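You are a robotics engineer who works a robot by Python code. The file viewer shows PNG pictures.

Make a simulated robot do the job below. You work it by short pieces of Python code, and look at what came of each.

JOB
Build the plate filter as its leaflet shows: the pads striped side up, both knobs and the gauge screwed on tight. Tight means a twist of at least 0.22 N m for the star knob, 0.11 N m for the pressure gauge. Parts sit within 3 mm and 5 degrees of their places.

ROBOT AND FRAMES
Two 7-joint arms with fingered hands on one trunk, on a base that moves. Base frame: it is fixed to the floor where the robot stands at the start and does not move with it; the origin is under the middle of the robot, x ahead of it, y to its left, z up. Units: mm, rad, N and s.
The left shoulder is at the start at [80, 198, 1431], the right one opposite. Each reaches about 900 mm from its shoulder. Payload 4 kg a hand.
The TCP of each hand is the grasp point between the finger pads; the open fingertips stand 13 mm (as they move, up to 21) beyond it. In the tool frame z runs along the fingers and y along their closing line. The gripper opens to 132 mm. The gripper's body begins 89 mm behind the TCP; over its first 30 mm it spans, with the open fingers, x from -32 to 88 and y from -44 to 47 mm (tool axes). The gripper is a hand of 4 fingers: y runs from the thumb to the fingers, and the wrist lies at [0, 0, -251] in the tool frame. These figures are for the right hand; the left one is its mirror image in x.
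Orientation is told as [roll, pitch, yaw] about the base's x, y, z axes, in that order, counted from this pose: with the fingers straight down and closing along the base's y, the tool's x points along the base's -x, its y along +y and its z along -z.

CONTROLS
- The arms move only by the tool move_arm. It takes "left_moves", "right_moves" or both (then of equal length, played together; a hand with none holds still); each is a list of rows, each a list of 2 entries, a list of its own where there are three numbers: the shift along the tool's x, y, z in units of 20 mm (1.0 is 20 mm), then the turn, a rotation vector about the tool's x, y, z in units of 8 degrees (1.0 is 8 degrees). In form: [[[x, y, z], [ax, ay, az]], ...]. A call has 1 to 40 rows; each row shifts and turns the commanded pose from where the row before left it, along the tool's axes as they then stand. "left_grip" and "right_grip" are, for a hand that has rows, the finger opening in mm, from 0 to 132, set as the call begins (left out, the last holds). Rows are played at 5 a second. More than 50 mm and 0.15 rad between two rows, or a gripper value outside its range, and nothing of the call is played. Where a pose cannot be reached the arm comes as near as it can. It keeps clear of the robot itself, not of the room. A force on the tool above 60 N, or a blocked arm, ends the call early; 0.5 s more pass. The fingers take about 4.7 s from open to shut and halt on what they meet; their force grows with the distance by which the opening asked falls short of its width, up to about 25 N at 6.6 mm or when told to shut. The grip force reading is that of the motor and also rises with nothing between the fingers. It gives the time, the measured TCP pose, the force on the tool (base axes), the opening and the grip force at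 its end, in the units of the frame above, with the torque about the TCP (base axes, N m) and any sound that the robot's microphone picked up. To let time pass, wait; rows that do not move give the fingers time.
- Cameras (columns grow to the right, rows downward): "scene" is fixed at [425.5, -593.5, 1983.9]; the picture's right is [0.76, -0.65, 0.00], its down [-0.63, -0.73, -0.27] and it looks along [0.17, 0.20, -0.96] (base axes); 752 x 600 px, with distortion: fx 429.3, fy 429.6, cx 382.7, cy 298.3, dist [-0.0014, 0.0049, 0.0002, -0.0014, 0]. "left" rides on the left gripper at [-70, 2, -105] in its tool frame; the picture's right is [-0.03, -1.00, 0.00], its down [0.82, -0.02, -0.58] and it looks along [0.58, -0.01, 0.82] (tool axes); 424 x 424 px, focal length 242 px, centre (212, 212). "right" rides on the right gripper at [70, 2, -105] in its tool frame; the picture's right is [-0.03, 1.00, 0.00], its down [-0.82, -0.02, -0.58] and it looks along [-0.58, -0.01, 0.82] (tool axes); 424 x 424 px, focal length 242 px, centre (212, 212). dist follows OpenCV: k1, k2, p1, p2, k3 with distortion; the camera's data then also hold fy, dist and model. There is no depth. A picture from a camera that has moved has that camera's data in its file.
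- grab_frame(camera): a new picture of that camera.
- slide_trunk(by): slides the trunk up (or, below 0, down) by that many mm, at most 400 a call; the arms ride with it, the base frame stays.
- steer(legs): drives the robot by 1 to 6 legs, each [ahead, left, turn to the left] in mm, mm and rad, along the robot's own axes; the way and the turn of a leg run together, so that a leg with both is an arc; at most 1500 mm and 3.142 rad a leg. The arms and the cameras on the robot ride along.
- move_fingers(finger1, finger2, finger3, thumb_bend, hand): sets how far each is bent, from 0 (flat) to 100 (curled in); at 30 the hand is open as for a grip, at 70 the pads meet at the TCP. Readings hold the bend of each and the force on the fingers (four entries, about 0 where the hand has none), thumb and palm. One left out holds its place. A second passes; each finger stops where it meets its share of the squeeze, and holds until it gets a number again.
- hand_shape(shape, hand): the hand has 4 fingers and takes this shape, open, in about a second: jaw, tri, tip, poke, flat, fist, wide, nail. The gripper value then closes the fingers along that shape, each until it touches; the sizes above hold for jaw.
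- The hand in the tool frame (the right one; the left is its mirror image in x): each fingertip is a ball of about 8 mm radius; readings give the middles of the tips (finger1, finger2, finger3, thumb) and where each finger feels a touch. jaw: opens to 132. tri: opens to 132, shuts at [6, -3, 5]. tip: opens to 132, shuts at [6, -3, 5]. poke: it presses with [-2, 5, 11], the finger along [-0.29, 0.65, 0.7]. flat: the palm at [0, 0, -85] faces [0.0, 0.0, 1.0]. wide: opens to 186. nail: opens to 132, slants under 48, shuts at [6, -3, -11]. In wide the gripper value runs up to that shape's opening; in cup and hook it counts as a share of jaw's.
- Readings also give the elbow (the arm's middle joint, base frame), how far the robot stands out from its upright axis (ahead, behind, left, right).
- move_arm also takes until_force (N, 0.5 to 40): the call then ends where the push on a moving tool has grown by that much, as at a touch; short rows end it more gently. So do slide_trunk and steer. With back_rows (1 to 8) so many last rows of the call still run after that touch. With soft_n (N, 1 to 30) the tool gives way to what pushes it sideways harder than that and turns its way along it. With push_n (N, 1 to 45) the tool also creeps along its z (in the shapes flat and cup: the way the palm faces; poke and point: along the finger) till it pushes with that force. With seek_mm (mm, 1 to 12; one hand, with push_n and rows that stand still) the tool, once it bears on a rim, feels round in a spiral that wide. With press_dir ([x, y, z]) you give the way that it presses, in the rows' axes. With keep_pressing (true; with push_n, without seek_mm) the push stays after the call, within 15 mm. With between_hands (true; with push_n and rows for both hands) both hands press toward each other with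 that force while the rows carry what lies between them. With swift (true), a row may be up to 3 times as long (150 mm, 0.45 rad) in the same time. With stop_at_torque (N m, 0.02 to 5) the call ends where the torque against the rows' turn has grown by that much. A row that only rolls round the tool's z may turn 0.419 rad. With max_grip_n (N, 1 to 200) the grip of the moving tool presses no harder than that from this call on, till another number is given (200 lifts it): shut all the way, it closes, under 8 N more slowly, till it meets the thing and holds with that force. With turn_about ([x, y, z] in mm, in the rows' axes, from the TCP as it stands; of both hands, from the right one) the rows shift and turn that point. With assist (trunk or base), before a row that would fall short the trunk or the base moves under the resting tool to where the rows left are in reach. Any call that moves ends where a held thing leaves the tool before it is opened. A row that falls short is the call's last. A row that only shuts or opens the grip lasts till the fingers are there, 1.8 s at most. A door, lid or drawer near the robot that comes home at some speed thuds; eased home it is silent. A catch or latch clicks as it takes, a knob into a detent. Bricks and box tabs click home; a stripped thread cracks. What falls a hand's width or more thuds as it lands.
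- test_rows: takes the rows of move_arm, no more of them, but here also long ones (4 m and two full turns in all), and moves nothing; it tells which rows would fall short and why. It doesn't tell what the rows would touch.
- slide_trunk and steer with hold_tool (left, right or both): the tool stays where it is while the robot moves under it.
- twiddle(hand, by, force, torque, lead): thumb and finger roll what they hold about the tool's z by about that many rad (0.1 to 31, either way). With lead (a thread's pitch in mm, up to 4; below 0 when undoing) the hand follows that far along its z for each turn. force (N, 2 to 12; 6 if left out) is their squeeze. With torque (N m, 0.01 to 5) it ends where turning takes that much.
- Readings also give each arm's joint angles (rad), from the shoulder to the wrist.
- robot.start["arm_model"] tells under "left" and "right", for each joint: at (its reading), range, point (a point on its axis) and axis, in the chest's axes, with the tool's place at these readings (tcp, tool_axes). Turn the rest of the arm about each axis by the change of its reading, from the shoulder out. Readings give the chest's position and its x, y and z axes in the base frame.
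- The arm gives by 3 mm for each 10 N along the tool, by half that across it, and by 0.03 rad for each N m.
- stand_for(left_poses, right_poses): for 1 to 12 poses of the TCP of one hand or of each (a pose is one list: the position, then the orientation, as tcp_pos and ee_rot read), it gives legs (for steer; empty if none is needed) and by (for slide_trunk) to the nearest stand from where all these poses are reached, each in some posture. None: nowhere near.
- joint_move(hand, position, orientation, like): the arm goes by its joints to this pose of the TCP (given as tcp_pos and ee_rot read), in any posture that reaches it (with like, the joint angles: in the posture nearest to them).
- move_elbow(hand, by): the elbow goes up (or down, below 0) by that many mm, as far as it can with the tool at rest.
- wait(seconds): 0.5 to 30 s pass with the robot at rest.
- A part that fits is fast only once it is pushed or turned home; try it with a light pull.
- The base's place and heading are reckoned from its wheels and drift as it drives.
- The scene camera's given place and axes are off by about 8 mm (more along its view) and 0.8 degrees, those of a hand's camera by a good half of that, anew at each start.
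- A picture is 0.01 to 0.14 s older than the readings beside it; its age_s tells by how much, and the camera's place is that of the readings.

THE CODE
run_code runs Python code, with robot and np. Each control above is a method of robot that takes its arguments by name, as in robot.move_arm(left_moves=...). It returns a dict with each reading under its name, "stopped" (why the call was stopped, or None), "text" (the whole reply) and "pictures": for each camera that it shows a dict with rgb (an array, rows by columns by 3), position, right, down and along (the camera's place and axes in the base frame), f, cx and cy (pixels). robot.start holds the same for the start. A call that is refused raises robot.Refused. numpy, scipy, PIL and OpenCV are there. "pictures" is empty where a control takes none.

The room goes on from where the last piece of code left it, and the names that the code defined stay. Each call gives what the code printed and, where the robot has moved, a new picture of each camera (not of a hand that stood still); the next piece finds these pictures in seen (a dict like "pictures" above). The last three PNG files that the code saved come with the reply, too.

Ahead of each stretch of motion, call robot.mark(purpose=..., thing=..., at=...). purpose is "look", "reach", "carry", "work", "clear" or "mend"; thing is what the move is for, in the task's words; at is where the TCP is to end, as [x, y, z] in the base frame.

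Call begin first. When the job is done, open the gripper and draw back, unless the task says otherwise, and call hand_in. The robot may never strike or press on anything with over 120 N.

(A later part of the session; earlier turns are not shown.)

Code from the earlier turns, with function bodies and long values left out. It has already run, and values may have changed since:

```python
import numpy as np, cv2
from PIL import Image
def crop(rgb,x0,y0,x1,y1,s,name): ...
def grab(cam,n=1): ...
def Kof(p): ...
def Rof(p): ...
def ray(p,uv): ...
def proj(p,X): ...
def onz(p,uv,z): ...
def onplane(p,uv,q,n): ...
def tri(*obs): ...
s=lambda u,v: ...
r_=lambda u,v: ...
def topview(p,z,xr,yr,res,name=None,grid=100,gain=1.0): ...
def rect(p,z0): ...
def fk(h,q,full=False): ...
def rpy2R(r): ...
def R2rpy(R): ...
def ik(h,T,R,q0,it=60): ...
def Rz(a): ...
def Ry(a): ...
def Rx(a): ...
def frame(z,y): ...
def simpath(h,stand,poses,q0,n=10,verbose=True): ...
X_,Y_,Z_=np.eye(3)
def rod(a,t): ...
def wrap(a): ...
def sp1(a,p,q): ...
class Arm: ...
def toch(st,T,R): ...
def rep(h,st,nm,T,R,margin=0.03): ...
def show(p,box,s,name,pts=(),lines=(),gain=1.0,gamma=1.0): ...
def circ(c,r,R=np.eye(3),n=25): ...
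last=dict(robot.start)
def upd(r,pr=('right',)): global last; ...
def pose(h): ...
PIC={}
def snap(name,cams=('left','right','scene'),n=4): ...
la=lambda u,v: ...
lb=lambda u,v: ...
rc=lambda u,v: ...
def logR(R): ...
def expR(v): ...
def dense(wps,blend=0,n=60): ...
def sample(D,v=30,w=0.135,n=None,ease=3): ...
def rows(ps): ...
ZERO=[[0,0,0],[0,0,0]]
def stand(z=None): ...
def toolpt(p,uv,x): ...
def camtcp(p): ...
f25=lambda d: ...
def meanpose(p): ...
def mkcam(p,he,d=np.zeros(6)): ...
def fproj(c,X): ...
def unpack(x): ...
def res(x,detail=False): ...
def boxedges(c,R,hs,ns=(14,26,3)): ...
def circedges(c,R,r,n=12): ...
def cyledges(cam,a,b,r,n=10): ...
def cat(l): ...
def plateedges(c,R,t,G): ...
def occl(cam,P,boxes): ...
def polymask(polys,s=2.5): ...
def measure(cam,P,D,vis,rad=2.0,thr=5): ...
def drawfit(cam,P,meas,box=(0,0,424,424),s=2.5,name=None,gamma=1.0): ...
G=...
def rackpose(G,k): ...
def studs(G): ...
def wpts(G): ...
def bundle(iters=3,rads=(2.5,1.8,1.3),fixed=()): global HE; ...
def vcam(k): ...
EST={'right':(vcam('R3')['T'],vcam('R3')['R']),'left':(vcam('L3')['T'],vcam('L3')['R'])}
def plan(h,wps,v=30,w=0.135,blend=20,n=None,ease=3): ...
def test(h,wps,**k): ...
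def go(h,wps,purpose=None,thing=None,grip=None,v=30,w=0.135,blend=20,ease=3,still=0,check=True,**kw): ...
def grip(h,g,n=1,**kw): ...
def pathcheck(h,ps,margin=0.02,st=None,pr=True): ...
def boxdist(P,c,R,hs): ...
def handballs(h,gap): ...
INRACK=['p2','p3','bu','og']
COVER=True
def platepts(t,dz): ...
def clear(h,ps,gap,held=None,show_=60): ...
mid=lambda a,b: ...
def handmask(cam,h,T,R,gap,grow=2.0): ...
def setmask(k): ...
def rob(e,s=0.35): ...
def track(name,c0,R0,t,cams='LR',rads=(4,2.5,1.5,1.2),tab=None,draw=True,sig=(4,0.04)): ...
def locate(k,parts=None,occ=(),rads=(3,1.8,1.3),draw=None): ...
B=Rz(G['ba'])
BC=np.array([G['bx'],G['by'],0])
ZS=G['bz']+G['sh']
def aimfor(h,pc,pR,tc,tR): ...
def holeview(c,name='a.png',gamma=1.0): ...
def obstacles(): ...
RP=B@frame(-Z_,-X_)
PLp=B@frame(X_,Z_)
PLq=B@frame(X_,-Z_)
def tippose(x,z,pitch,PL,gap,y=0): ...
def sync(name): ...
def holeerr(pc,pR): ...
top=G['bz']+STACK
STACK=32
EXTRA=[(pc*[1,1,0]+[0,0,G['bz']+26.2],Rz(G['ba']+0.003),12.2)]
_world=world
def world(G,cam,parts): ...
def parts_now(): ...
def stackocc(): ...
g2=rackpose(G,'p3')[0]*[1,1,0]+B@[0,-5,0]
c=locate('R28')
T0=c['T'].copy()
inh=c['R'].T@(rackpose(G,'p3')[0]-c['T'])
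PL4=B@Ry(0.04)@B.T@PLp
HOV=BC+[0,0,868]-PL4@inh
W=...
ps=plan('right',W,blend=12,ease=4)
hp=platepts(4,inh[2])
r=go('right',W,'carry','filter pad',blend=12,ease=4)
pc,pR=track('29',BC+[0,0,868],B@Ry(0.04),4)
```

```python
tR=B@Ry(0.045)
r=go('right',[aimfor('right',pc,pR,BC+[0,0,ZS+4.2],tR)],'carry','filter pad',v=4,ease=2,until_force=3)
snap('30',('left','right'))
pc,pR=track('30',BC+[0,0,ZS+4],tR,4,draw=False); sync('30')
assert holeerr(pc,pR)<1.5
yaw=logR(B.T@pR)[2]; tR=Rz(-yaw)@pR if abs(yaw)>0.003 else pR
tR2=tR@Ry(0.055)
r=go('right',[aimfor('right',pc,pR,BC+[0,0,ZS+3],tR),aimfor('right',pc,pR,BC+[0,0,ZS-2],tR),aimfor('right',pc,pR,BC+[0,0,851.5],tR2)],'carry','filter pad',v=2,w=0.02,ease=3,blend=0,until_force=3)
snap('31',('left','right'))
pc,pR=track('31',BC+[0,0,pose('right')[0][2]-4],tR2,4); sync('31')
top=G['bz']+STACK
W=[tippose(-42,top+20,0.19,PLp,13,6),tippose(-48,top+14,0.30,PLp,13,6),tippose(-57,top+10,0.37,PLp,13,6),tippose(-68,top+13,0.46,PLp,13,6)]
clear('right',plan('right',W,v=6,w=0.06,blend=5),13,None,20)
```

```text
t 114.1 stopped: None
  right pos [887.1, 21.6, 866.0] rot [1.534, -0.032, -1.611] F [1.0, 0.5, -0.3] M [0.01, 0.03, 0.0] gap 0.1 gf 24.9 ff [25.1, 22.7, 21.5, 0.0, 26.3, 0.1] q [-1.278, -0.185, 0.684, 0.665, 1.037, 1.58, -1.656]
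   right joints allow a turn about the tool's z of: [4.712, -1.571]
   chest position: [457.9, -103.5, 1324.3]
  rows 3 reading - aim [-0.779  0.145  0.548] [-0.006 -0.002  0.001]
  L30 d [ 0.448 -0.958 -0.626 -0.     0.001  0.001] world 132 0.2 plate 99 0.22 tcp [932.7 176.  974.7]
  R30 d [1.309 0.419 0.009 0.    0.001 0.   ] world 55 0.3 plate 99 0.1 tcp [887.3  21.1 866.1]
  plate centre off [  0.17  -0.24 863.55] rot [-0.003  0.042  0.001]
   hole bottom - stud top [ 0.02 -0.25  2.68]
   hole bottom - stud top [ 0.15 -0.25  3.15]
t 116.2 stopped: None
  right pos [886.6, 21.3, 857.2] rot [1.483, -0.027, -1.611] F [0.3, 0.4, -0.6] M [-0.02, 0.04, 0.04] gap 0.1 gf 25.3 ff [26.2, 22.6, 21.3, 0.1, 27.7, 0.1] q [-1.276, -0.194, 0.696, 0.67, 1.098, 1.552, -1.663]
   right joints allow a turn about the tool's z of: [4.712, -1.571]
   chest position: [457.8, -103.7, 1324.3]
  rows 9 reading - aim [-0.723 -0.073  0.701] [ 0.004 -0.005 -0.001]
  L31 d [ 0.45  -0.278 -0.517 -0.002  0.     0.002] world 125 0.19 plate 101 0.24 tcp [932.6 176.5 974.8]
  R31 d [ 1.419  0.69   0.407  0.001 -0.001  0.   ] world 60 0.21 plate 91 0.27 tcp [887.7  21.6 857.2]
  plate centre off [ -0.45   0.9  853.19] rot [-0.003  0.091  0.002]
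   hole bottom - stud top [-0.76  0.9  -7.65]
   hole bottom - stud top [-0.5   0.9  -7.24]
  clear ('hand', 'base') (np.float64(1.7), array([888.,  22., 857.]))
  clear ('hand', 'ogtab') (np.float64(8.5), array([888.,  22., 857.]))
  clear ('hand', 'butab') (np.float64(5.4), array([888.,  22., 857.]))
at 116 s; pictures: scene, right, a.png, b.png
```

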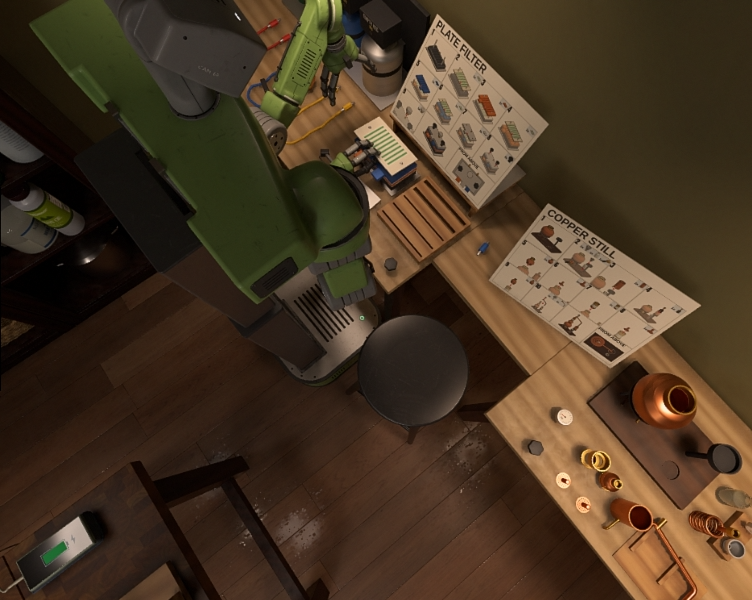

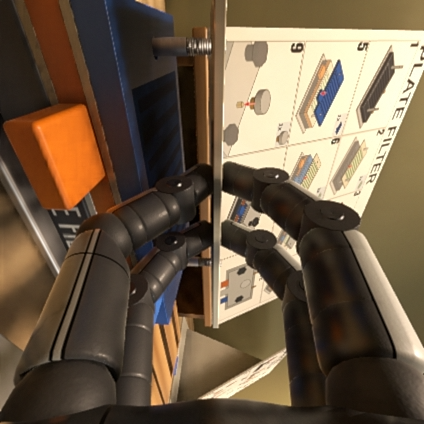

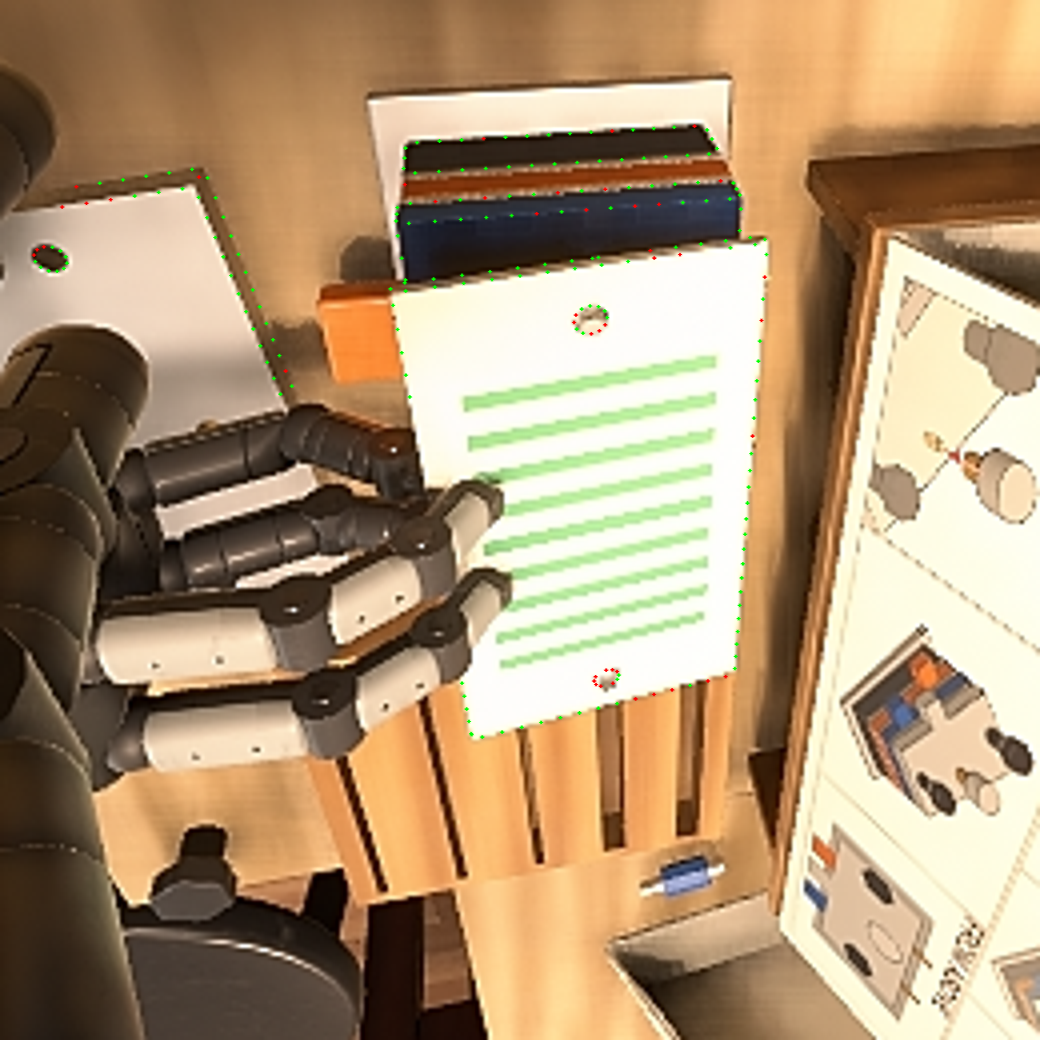

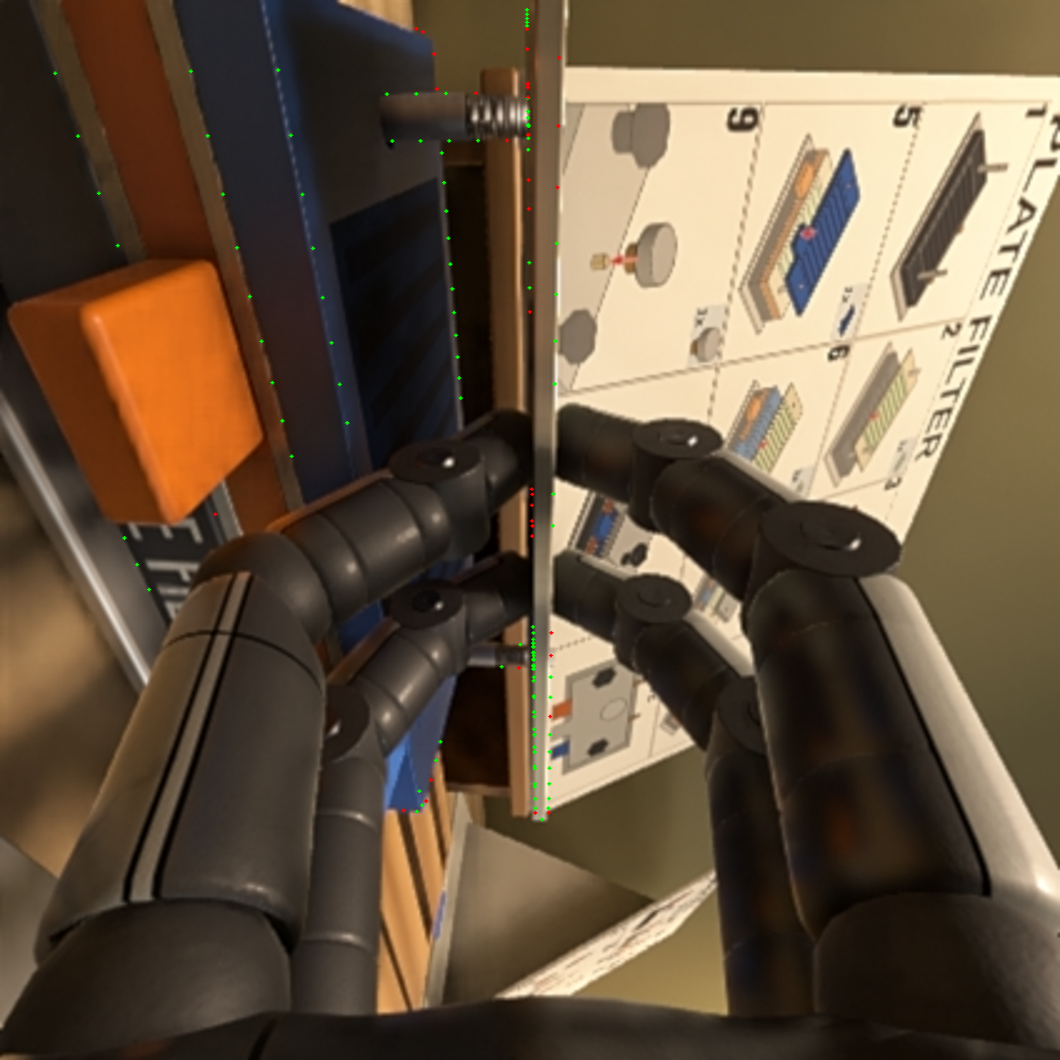

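```python
robot.mark(purpose='carry',thing='filter pad',at=[round(float(a),1) for a in W[-1][0]])
r=grip('right',13,1)
r=go('right',W,v=6,w=0.06,blend=5,until_force=4)
snap('32',('left','right'))
pc,pR=track('32',BC+[0,0,top+2],B,4,rads=(2.5,1.5,1.2)); sync('32')
```

```text
t 117.6 stopped: None
  right pos [886.4, 21.5, 857.4] rot [1.483, -0.027, -1.611] F [-1.0, -0.3, 1.9] M [-0.04, 0.04, 0.0] gap 12.2 gf 0.1 ff [0.1, 0.0, 1.7, 0.0, 0.0, 0.0] q [-1.276, -0.194, 0.698, 0.67, 1.098, 1.552, -1.665]
   right joints allow a turn about the tool's z of: [4.712, -1.571]
   chest position: [457.5, -103.6, 1324.3]
  tips [[18.0, 15.5, 5.5], [-17.9, 14.3, 4.7], [-17.2, -13.7, 5.5], [17.7, -14.1, 5.6]]
t 120.2 stopped: None
  right pos [864.9, 23.2, 849.6] rot [1.104, 0.003, -1.613] F [0.3, 0.2, -0.3] M [-0.05, 0.03, -0.02] gap 12.2 gf 0.1 ff [0.0, 0.1, 0.0, 0.0, 0.0, 0.0] q [-1.269, -0.405, 0.967, 0.843, 1.573, 1.501, -1.969]
   right joints allow a turn about the tool's z of: [5.061, -1.222]
   chest position: [457.8, -103.6, 1324.3]
  rows 10 reading - aim [ 0.01   0.322 -0.373] [0.003 0.007 0.005]
  L32 d [ 0.26  -0.977 -0.86  -0.001  0.001  0.001] world 150 0.24 plate 112 0.27 tcp [932.4 175.8 974.4]
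  R32 d [ 1.139  1.105 -0.477 -0.001 -0.     0.001] world 69 0.32 plate 82 0.12 tcp [865.   23.6 849.2]
  plate centre off [ -0.04   0.34 823.72] rot [-0.003 -0.009 -0.002]
   hole bottom - stud top [  0.1    0.34 -37.14]
   hole bottom - stud top [ -0.15   0.34 -36.7 ]
at 120 s; pictures: scene, right, a.png, b.png
```

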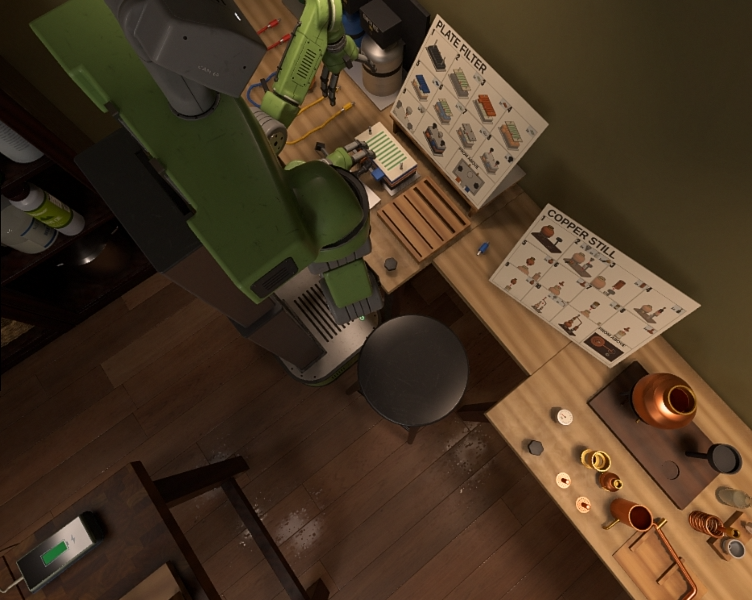

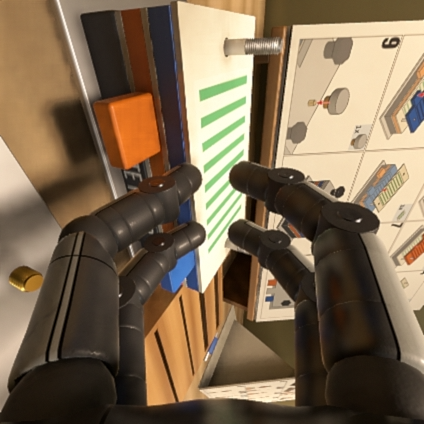

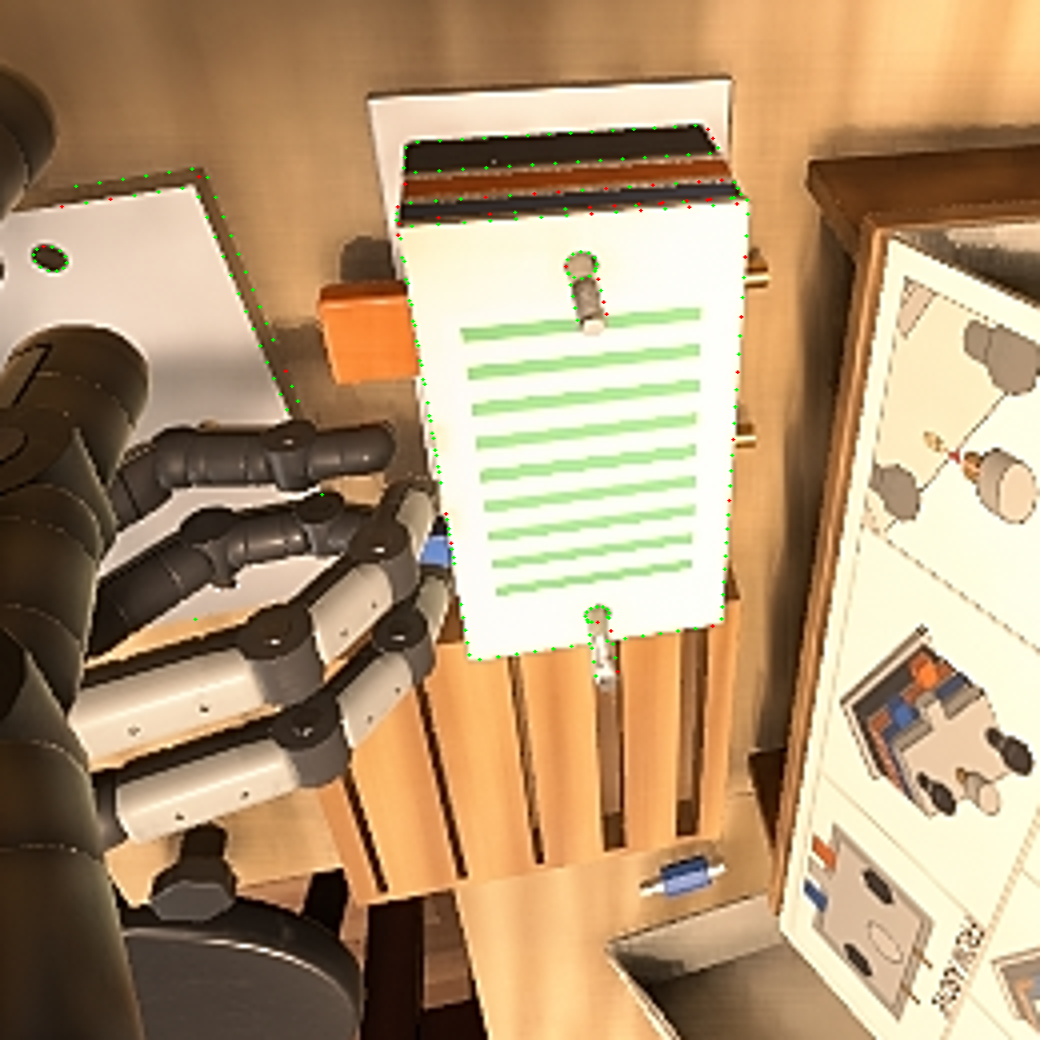

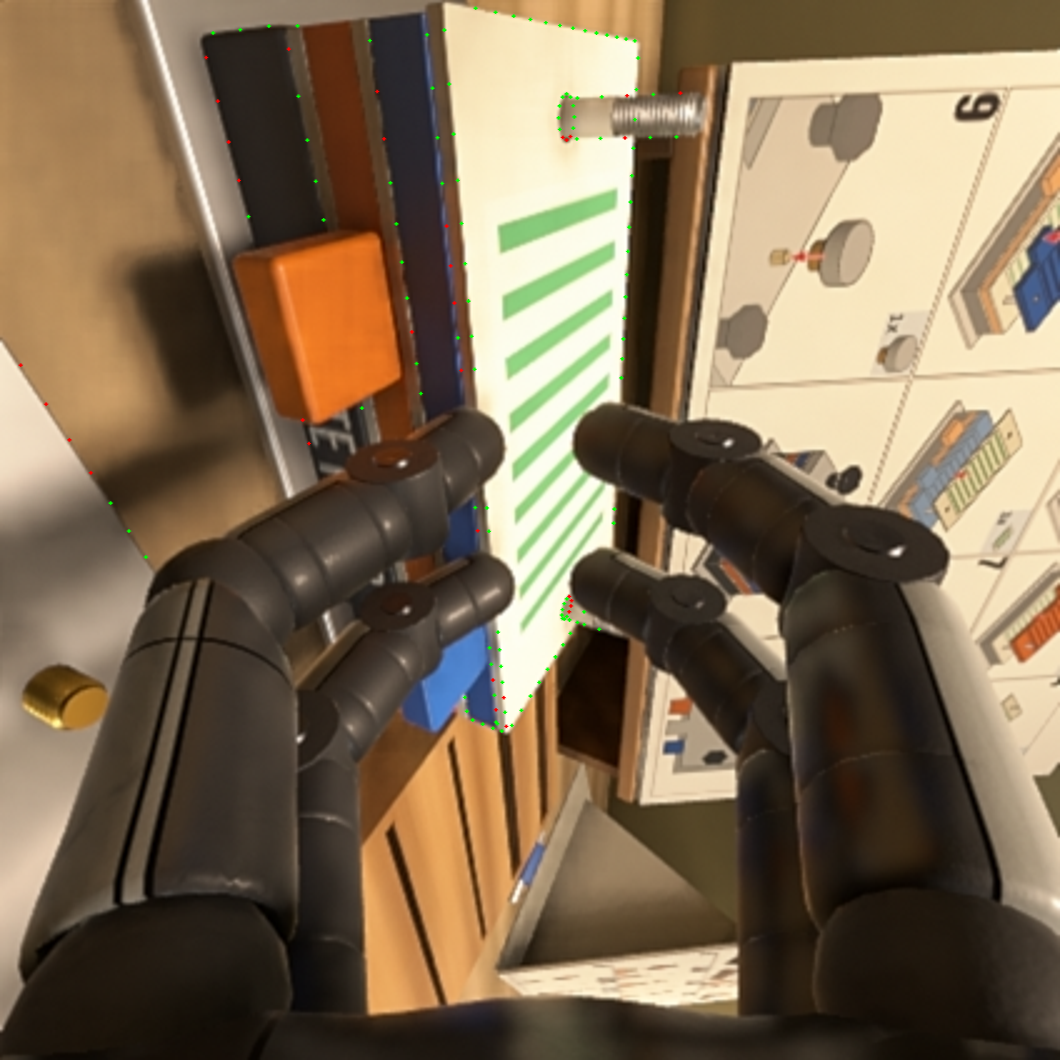

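```python
STACK=36; EXTRA.append((pc*[1,1,0]+[0,0,G['bz']+34.1],Rz(G['ba']-0.001),4))
from scipy import ndimage as ndi
def blob(c,uv,thr=100):
    g=c['rgb'].astype(float); m=((g[...,0]-g[...,2])<32)&(g.max(2)<thr+40); lab,n=ndi.label(m); return ndi.binary_fill_holes(lab==lab[int(uv[1]),int(uv[0])])
cs=[vcam('R2'),vcam('R3'),PIC['R4']['fit']]
print(tri((cs[0],(720/2.5,134/2.5)),(cs[1],(815/2.5,146/2.5)),(vcam('L3'),(60+140/5,280+375/5))))
ims=[]
for c in cs:
    ims.append(topview(c,792,(680,740),(-300,-240),0.15,None,10,1.8))
Image.fromarray(np.hstack(ims)).save('a.png')
K1=np.array([711,-269.5,0]); ln=[circ(K1+[0,0,792],20),circ(K1+[0,0,760.3],9),circ(K1+[0,0,780],20)]
im=[show(PIC['L8']['fit'],(72,330,108,366),14,None,lines=ln,gamma=0.5),show(vcam('L1'),(322,166,358,202),14,None,lines=ln,gamma=0.5)]
Image.fromarray(np.hstack(im)).save('b.png')
show(PIC['R32'],(285,30,375,150),8,'c.png')
```

```text
(array([ 710.209, -268.745,  792.592]), [0.8, 0.8, 0.2])
at 120 s; pictures: a.png, b.png, c.png
```

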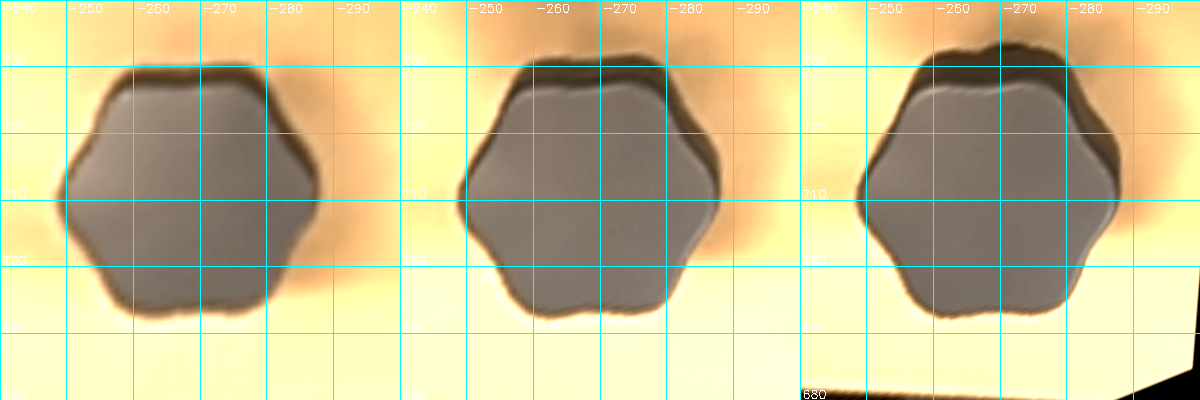

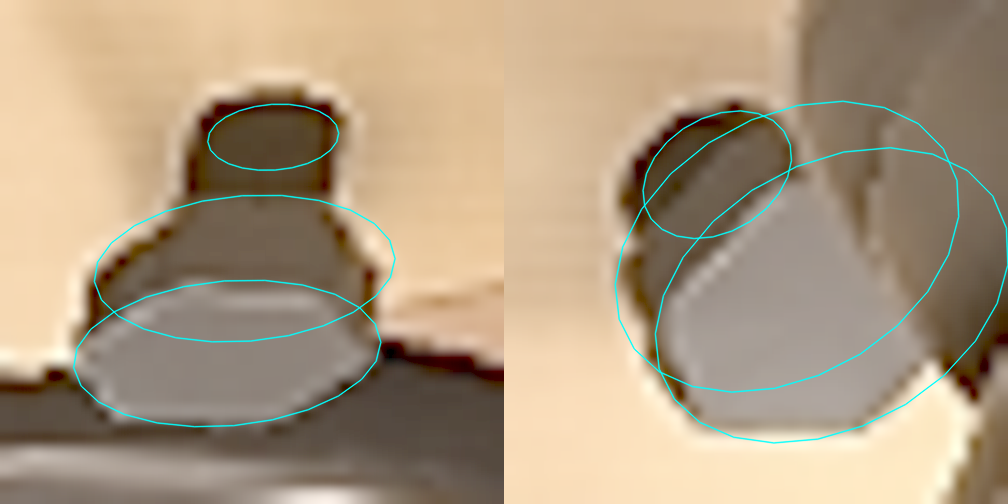

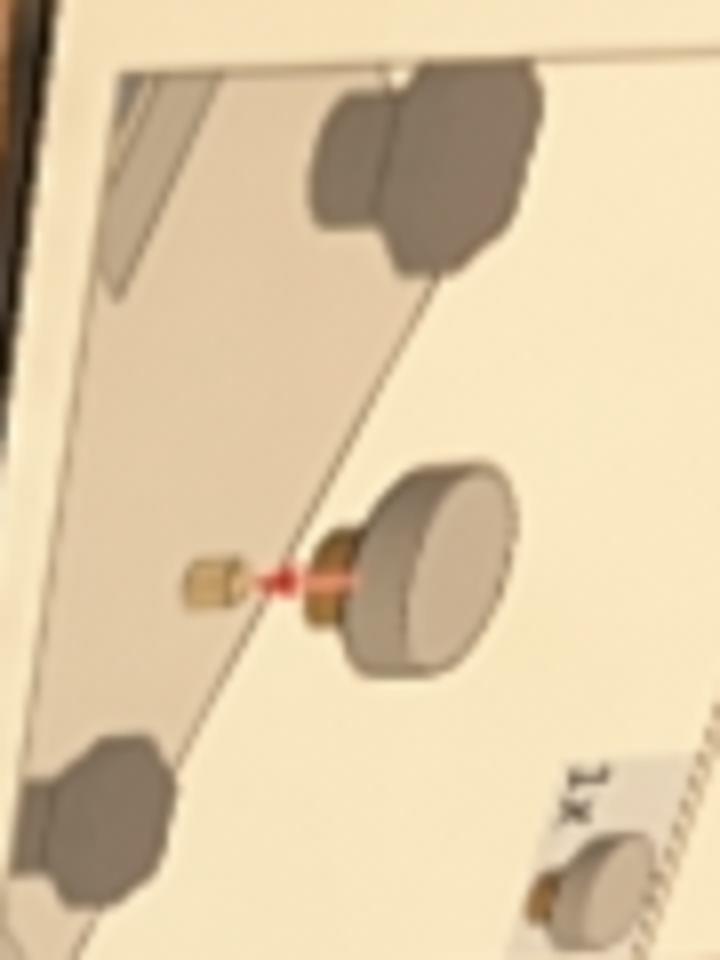

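```python
K1=np.array([709.8,-268.3,0]); RK=Rz(0.035)@frame(-Z_,-X_)
for z in (790,820,850,880): rep('right',stand(),f'knob {z}',K1+[0,6,z],RK)
RC=Rz(G['ca'])@frame(-Z_,-X_); CG=np.array([G['cx'],G['cy'],0])+Rz(G['ca'])@[0,44,0]
for z in (774,820,860,890): rep('left',stand(),f'cover {z}',CG+[0,0,z],RC)
for z in (840,885): rep('left',stand(),f'cover place {z}',BC+B@[0,44,z],RP)
Wr=[((835,0,888),mid(1.0,0.9*np.pi)),((790,-130,890),mid(0.6,0.5*np.pi)),((725,-250,860),mid(0.12,0.1*np.pi)),(K1+[0,5,830],RK)]
pr_=plan('right',Wr); clear('right',pr_,30,None,30)
Wl=[((880,150,955),Ry(-0.18)@RC),((795,70,885),Ry(-0.06)@RC),(CG+[0,0,845],RC),(CG+[0,0,830],RC)]
pl_=plan('left',Wl,v=22); clear('left',pl_,112,None,30); print(len(pr_),len(pl_))
rl=rows(pl_); rr=rows(pr_); rl=[ZERO]*(len(rr)-len(rl))+rl
print(robot.test_rows(left_moves=rl,right_moves=rr)['text'])
```

```text
knob 790     phi -7..5 [-0.22 -1.11  1.03  1.64  2.53  1.9  -0.43] [-0.22 -0.55  0.1   2.22  2.35  2.22 -0.61]
  knob 820     phi -1..11 [-0.22 -1.09  1.    1.77  2.45  2.06 -0.51] [-0.22 -0.54  0.1   2.31  2.23  2.4  -0.73]
  knob 850     phi 5..17 [-0.22 -1.08  0.98  1.87  2.35  2.22 -0.61] [-0.22 -0.54  0.16  2.37  2.06  2.63 -0.9 ]
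  knob 880     phi 11..20 [-0.22 -1.06  0.99  1.96  2.23  2.4  -0.73] [-0.22 -0.72  0.5   2.25  1.93  2.77 -1.03]
  cover 774    phi -13..5 [-0.17 -1.06  1.38  1.14  2.6   1.76 -0.32] [-0.17 -0.41  0.2   1.98  2.35  2.22 -0.57]
  cover 820    phi -4..14 [-0.17 -1.07  1.35  1.33  2.49  1.98 -0.43] [-0.17 -0.38  0.2   2.12  2.15  2.51 -0.77]
  cover 860    phi 2..20 [-0.17 -1.11  1.41  1.42  2.4   2.14 -0.52] [-0.17 -0.48  0.44  2.08  1.93  2.78 -0.99]
  cover 890    phi 8..20 [-0.17 -1.09  1.4   1.52  2.29  2.31 -0.62] [-0.17 -0.71  0.86  1.89  1.93  2.78 -0.99]
  cover place 840 phi -7..17 [-0.09 -0.45  1.55  0.47  2.53  1.9  -0.57] [-0.09  0.34 -0.28  1.92  2.05  2.63 -1.04]
  cover place 885 phi 2..20 [-0.09 -0.46  1.53  0.65  2.4   2.14 -0.69] [-0.09 -0.05  0.59  1.5   1.93  2.78 -1.17]
  clear ('hand', 'base') (np.float64(13.8), array([865.,  24., 849.]))
  clear ('hand', 'ogtab') (np.float64(12.4), array([865.,  24., 849.]))
  clear ('hand', 'butab') (np.float64(9.9), array([864.,  22., 851.]))
  clear ('hand', 'knob') (np.float64(23.6), array([ 710., -263.,  831.]))
  clear ('hand', 'ogtab') (np.float64(18.4), array([774.,  53., 830.]))
28 16
every row is in reach
left fingertips at the last pose, as now bent (base frame): [[699.0, 68.0, 824.0], [701.0, 32.0, 824.0], [848.0, 39.0, 824.0], [847.0, 75.0, 824.0]]
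right fingertips at the last pose, as now bent (base frame): [[694.0, -283.0, 826.0], [694.0, -247.0, 826.0], [722.0, -246.0, 826.0], [723.0, -282.0, 825.0]]
at 120 s; pictures: scene
```

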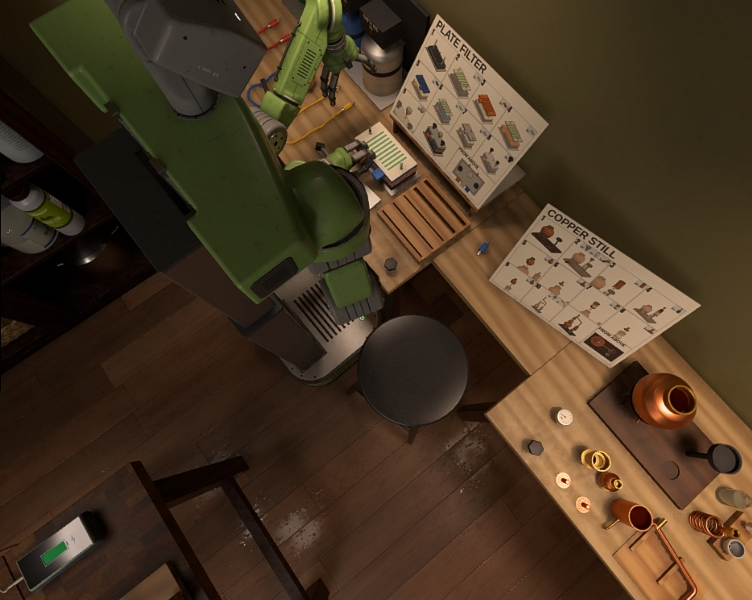

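```python
def go2(pl_,pr_,purpose,thing,at,lg=None,rg=None,late=None,check=True,**kw):
    rl,rr=rows(pl_),rows(pr_); n=max(len(rl),len(rr))
    pad=lambda r_,l:([ZERO]*(n-len(r_))+r_) if l else (r_+[ZERO]*(n-len(r_)))
    rl,rr=pad(rl,late=='left'),pad(rr,late=='right')
    if check:
        t=robot.test_rows(left_moves=rl,right_moves=rr)['text']; assert t.startswith('every row'),t
    robot.mark(purpose=purpose,thing=thing,at=[round(float(a),1) for a in at])
    if lg is not None: kw['left_grip']=lg
    if rg is not None: kw['right_grip']=rg
    r=upd(robot.move_arm(left_moves=rl,right_moves=rr,**kw),('left','right'))
    for h,ps in(('left',pl_),('right',pr_)):
        T,R=pose(h); d=T-ps[-1][0]; print('  ',h,'reading - aim',d,logR(R@ps[-1][1].T)); EST[h]=ps[-1] if (r['stopped'] is None and np.linalg.norm(d)<5) else (T,R)
    return r
EST['left']=(PIC['L32']['fit']['T'],PIC['L32']['fit']['R'])
pl_=plan('left',Wl,v=22)
r=go2(pl_,pr_,'reach','cover plate',pl_[-1][0],lg=111,rg=90,late='left')
print(r['left_fingertips'],r['right_fingertips'])
snap('33',('left','right')); c=locate('L33',draw='a.png'); print(CG)
```

```text
t 126.7 stopped: None
  left pos [774.1, 53.5, 830.5] rot [0.0, -0.004, 1.624] F [0.0, -0.7, 0.0] M [-0.04, 0.01, -0.02] gap 109.9 gf 0.0 ff [0.0, 0.0, 0.0, 0.0, 0.1, 0.1] q [-0.169, -0.726, 0.812, 1.778, 2.246, 2.375, -0.67]
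  right pos [707.5, -263.8, 830.6] rot [0.0, 0.005, 1.6] F [0.7, 0.6, 0.1] M [0.01, 0.01, 0.03] gap 85.4 gf 0.2 ff [0.0, 0.1, 0.0, 0.0, 0.1, 0.1] q [-0.223, -1.038, 0.911, 1.883, 2.37, 2.187, -0.576]
   left joints allow a turn about the tool's z of: [2.443, -3.84]
   right joints allow a turn about the tool's z of: [3.84, -2.443]
   chest position: [455.6, -104.8, 1317.6]
   left reading - aim [0.462 0.138 0.5  ] [0.004 0.    0.002]
   right reading - aim [-2.3 -0.5  0.6] [-0.005 -0.    -0.006]
[[-18.1, 63.2, 6.4], [17.5, 62.9, 6.5], [18.3, -62.7, 5.8], [-18.4, -64.2, 4.4]] [[18.1, 53.1, 4.4], [-18.0, 52.6, 6.8], [-17.5, -52.3, 5.7], [18.7, -51.9, 5.2]]
  L33 d [ 0.112  0.008 -0.193 -0.001  0.001  0.001] 140 0.29 tcp [774.5  52.5 830.6] [ 0.001 -0.002  1.625]
[773.638  53.362   0.   ]
at 127 s; pictures: scene, right, left, a.png
```

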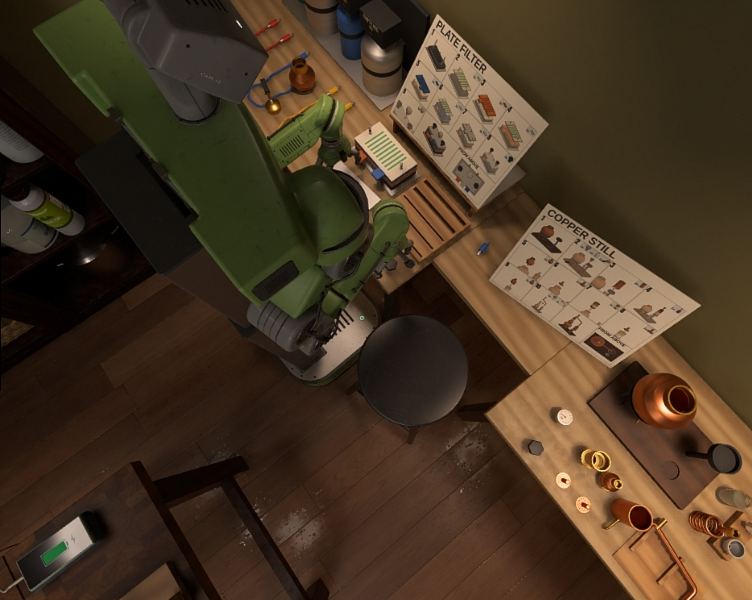

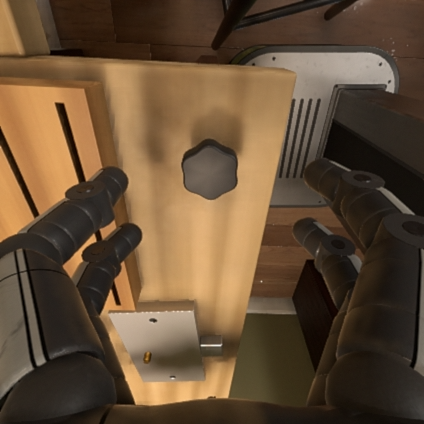

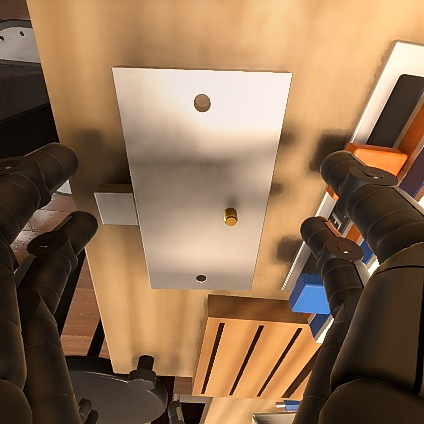

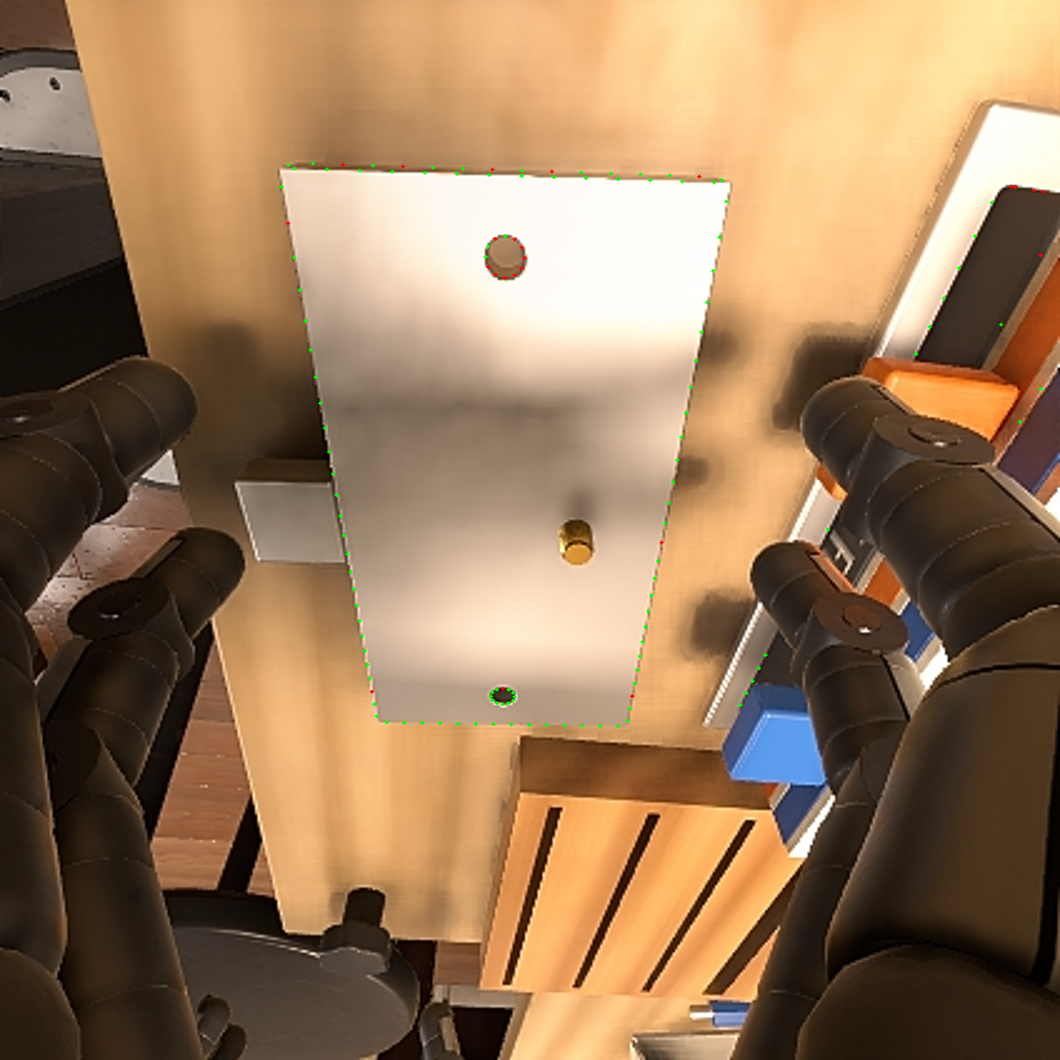

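```python
for uv,x in [((932,437),-27),((862,622),9),((114,607),9)]: print(uv,toolpt(c,np.array(uv)/2.5,x))
EST['left']=(c['T'],c['R'])
Wl=[(CG+[-2.5,0,820],RC),(CG+[-2.5,0,785],RC),(CG+[-2.0,0,774.3],RC)]
clear('left',plan('left',Wl,v=8,blend=3),110,None,10)
r=go('left',Wl,'reach','cover plate',v=7,blend=3,until_force=4)
snap('34',('left','right')); c=locate('L34')
```

```text
(932, 437) [-27.    -62.657 -18.614]
(862, 622) [  9.    -64.874 -18.76 ]
(114, 607) [  9.     66.328 -18.232]
  clear ('hand', 'ogtab') (np.float64(8.9), array([771.,  53., 782.]))
  clear ('hand', 'cover') (np.float64(2.8), array([771.,  53., 778.]))
  clear ('hand', 'table') (np.float64(1.9), array([772.,  53., 775.]))
t 129.6 stopped: None
  left pos [771.2, 53.6, 774.9] rot [-0.004, -0.001, 1.617] F [-0.3, -0.5, -0.3] M [-0.04, -0.02, -0.01] gap 109.9 gf 0.2 ff [0.0, 0.1, 0.1, 0.0, 0.0, 0.1] q [-0.161, -0.651, 0.63, 1.744, 2.409, 2.128, -0.525]
   left joints allow a turn about the tool's z of: [2.618, -3.491]
   chest position: [455.7, -104.8, 1317.6]
  rows 11 reading - aim [-0.438  0.238  0.6  ] [ 0.001 -0.004 -0.005]
  L34 d [ 0.361  0.615 -0.841 -0.    -0.    -0.   ] 112 0.26 tcp [771.7  54.1 774. ] [-0.004  0.001  1.618]
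at 130 s; pictures: scene, left
```

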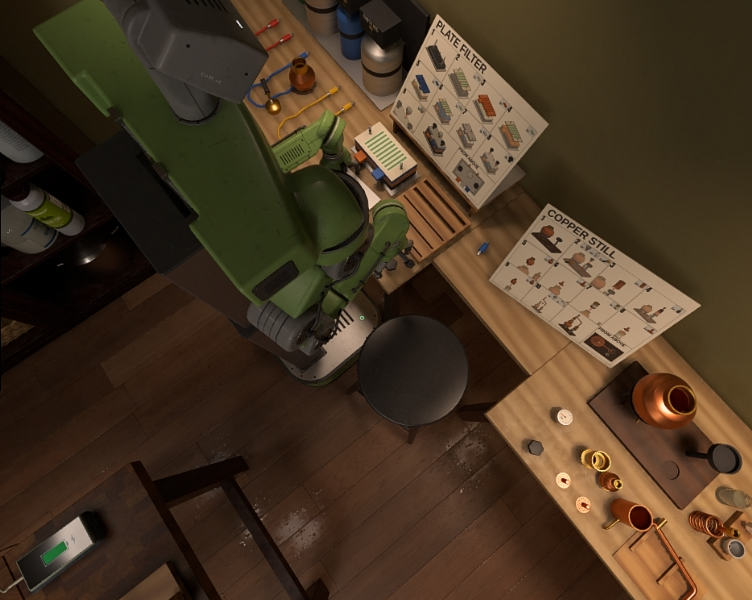

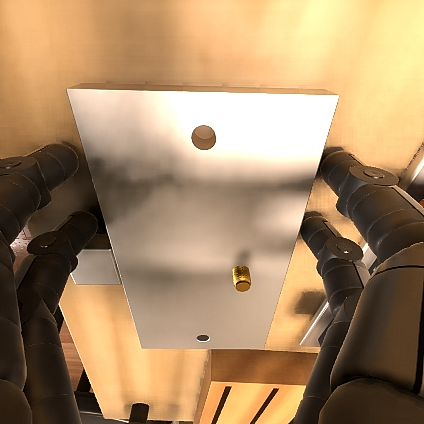

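```python
cr=locate('R34'); T,R=c['T'],c['R']
tips=[T+R@np.array(t) for t in last['left_fingertips']]
print(np.array(tips))
show(cr,(110,330,240,410),8,'a.png',lines=[circ(t,8,frame(t-cr['position'],Z_)) for t in tips],gamma=0.7)
n_=wpts(G)['nip']
show(c,(215,250,265,300),16,'b.png',lines=[circ(n_,5),circ(n_-[0,0,G['nh']],5)])
```

```text
R34 d [-0.475 -0.117  0.124  0.     0.     0.   ] 98 0.19 tcp [ 706.6 -263.6  830.8] [-0.     0.003  1.6  ]
[[707.713  69.217 767.353]
 [709.677  33.67  767.274]
 [835.173  38.743 768.46 ]
 [834.951  75.474 769.845]]
at 130 s; pictures: a.png, b.png
```

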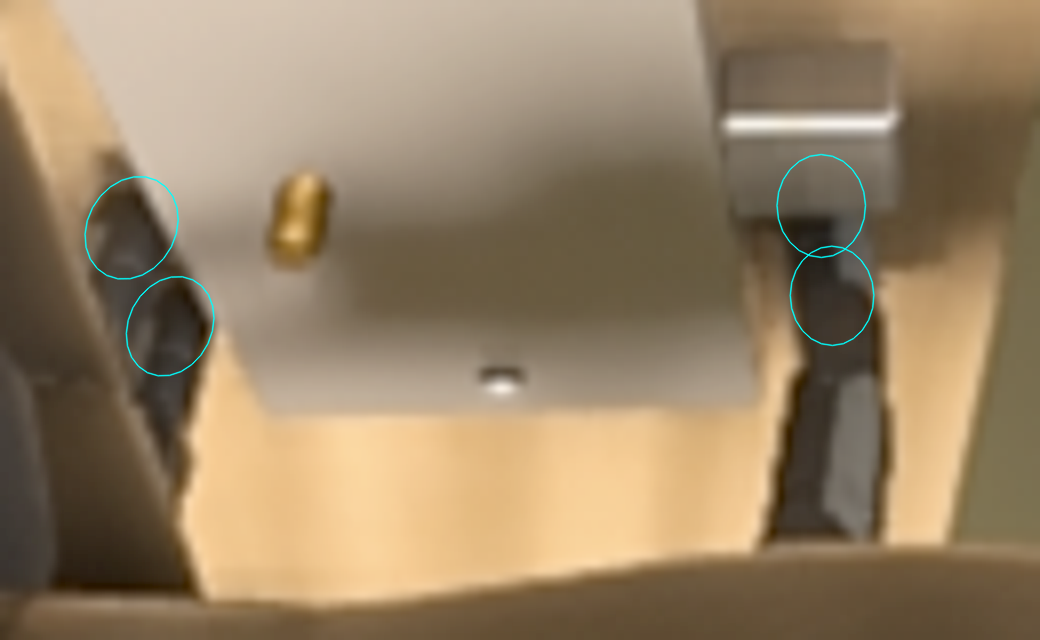

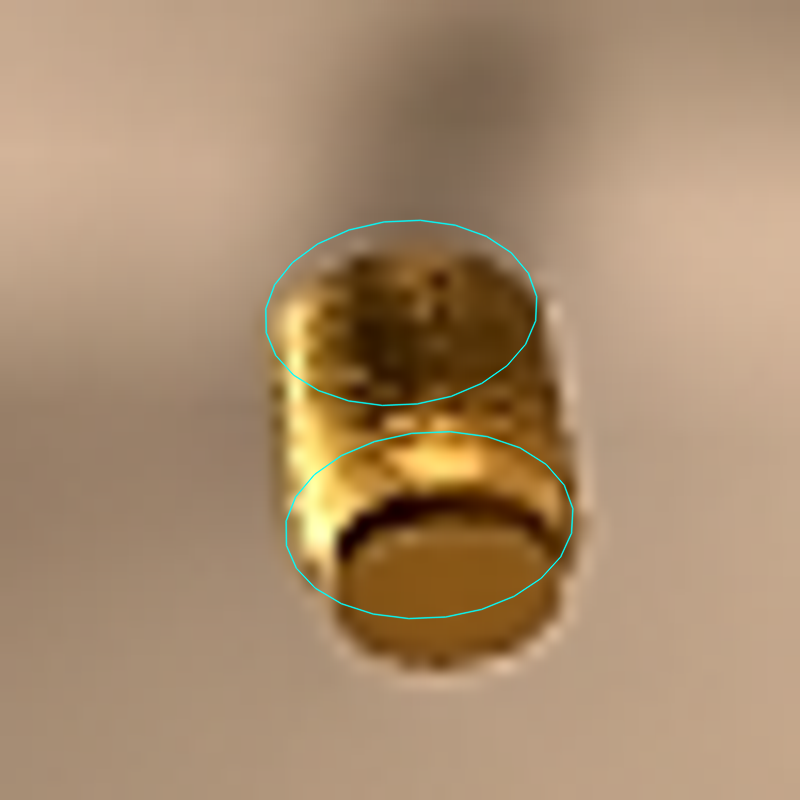

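```python
EST['left']=(c['T'],c['R'])
r=go('left',[(CG+[0,0,773.8],RC)],'reach','cover plate',grip=0,v=4,ease=1,still=4)
print(r['left_fingertips'])
robot.mark(purpose='reach',thing='star knob',at=[709.8,-263.0,791.0])
r=upd(robot.hand_shape(shape='tri',hand='right'),('left','right')); print(r['right_fingertips'])
snap('35',('left','right'))
```

```text
t 131.0 stopped: None
  left pos [771.7, 53.3, 773.7] rot [0.002, 0.0, 1.619] F [-2.2, 0.0, 1.5] M [-0.02, 0.09, 0.0] gap 96.9 gf 25.3 ff [14.1, 14.0, 13.8, 0.0, 11.8, 0.1] q [-0.164, -0.644, 0.63, 1.735, 2.405, 2.135, -0.525]
   left joints allow a turn about the tool's z of: [2.618, -3.491]
   chest position: [455.3, -104.9, 1317.6]
  rows 5 reading - aim [-1.938 -0.062 -0.1  ] [-0.     0.002 -0.003]
[[-17.9, 54.5, 5.3], [18.4, 54.0, 5.0], [17.8, -56.9, 4.5], [-18.3, -56.5, 6.1]]
t 131.9 stopped: None
  left pos [772.0, 53.3, 773.7] rot [0.002, 0.0, 1.617] F [-0.8, -0.4, 1.3] M [-0.02, 0.07, -0.01] gap 92.8 gf 25.3 ff [23.1, 23.3, 23.3, 0.0, 21.4, 0.1] q [-0.164, -0.642, 0.63, 1.733, 2.405, 2.136, -0.525]
  right pos [707.4, -263.8, 830.6] rot [0.0, 0.005, 1.6] F [0.2, 0.1, -0.1] M [-0.03, 0.01, -0.04] gap 128.4 gf 0.1 ff [0.0, 0.1, 0.0, 0.1, 0.0, 0.0] q [-0.223, -1.038, 0.911, 1.883, 2.37, 2.187, -0.576]
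   chest position: [455.4, -104.9, 1317.6]
[[18.6, 73.6, 5.1], [-18.0, 74.7, 5.1], [-18.0, -74.3, 5.1], [18.1, -73.5, 5.0]]
at 132 s; pictures: scene, right, left
```

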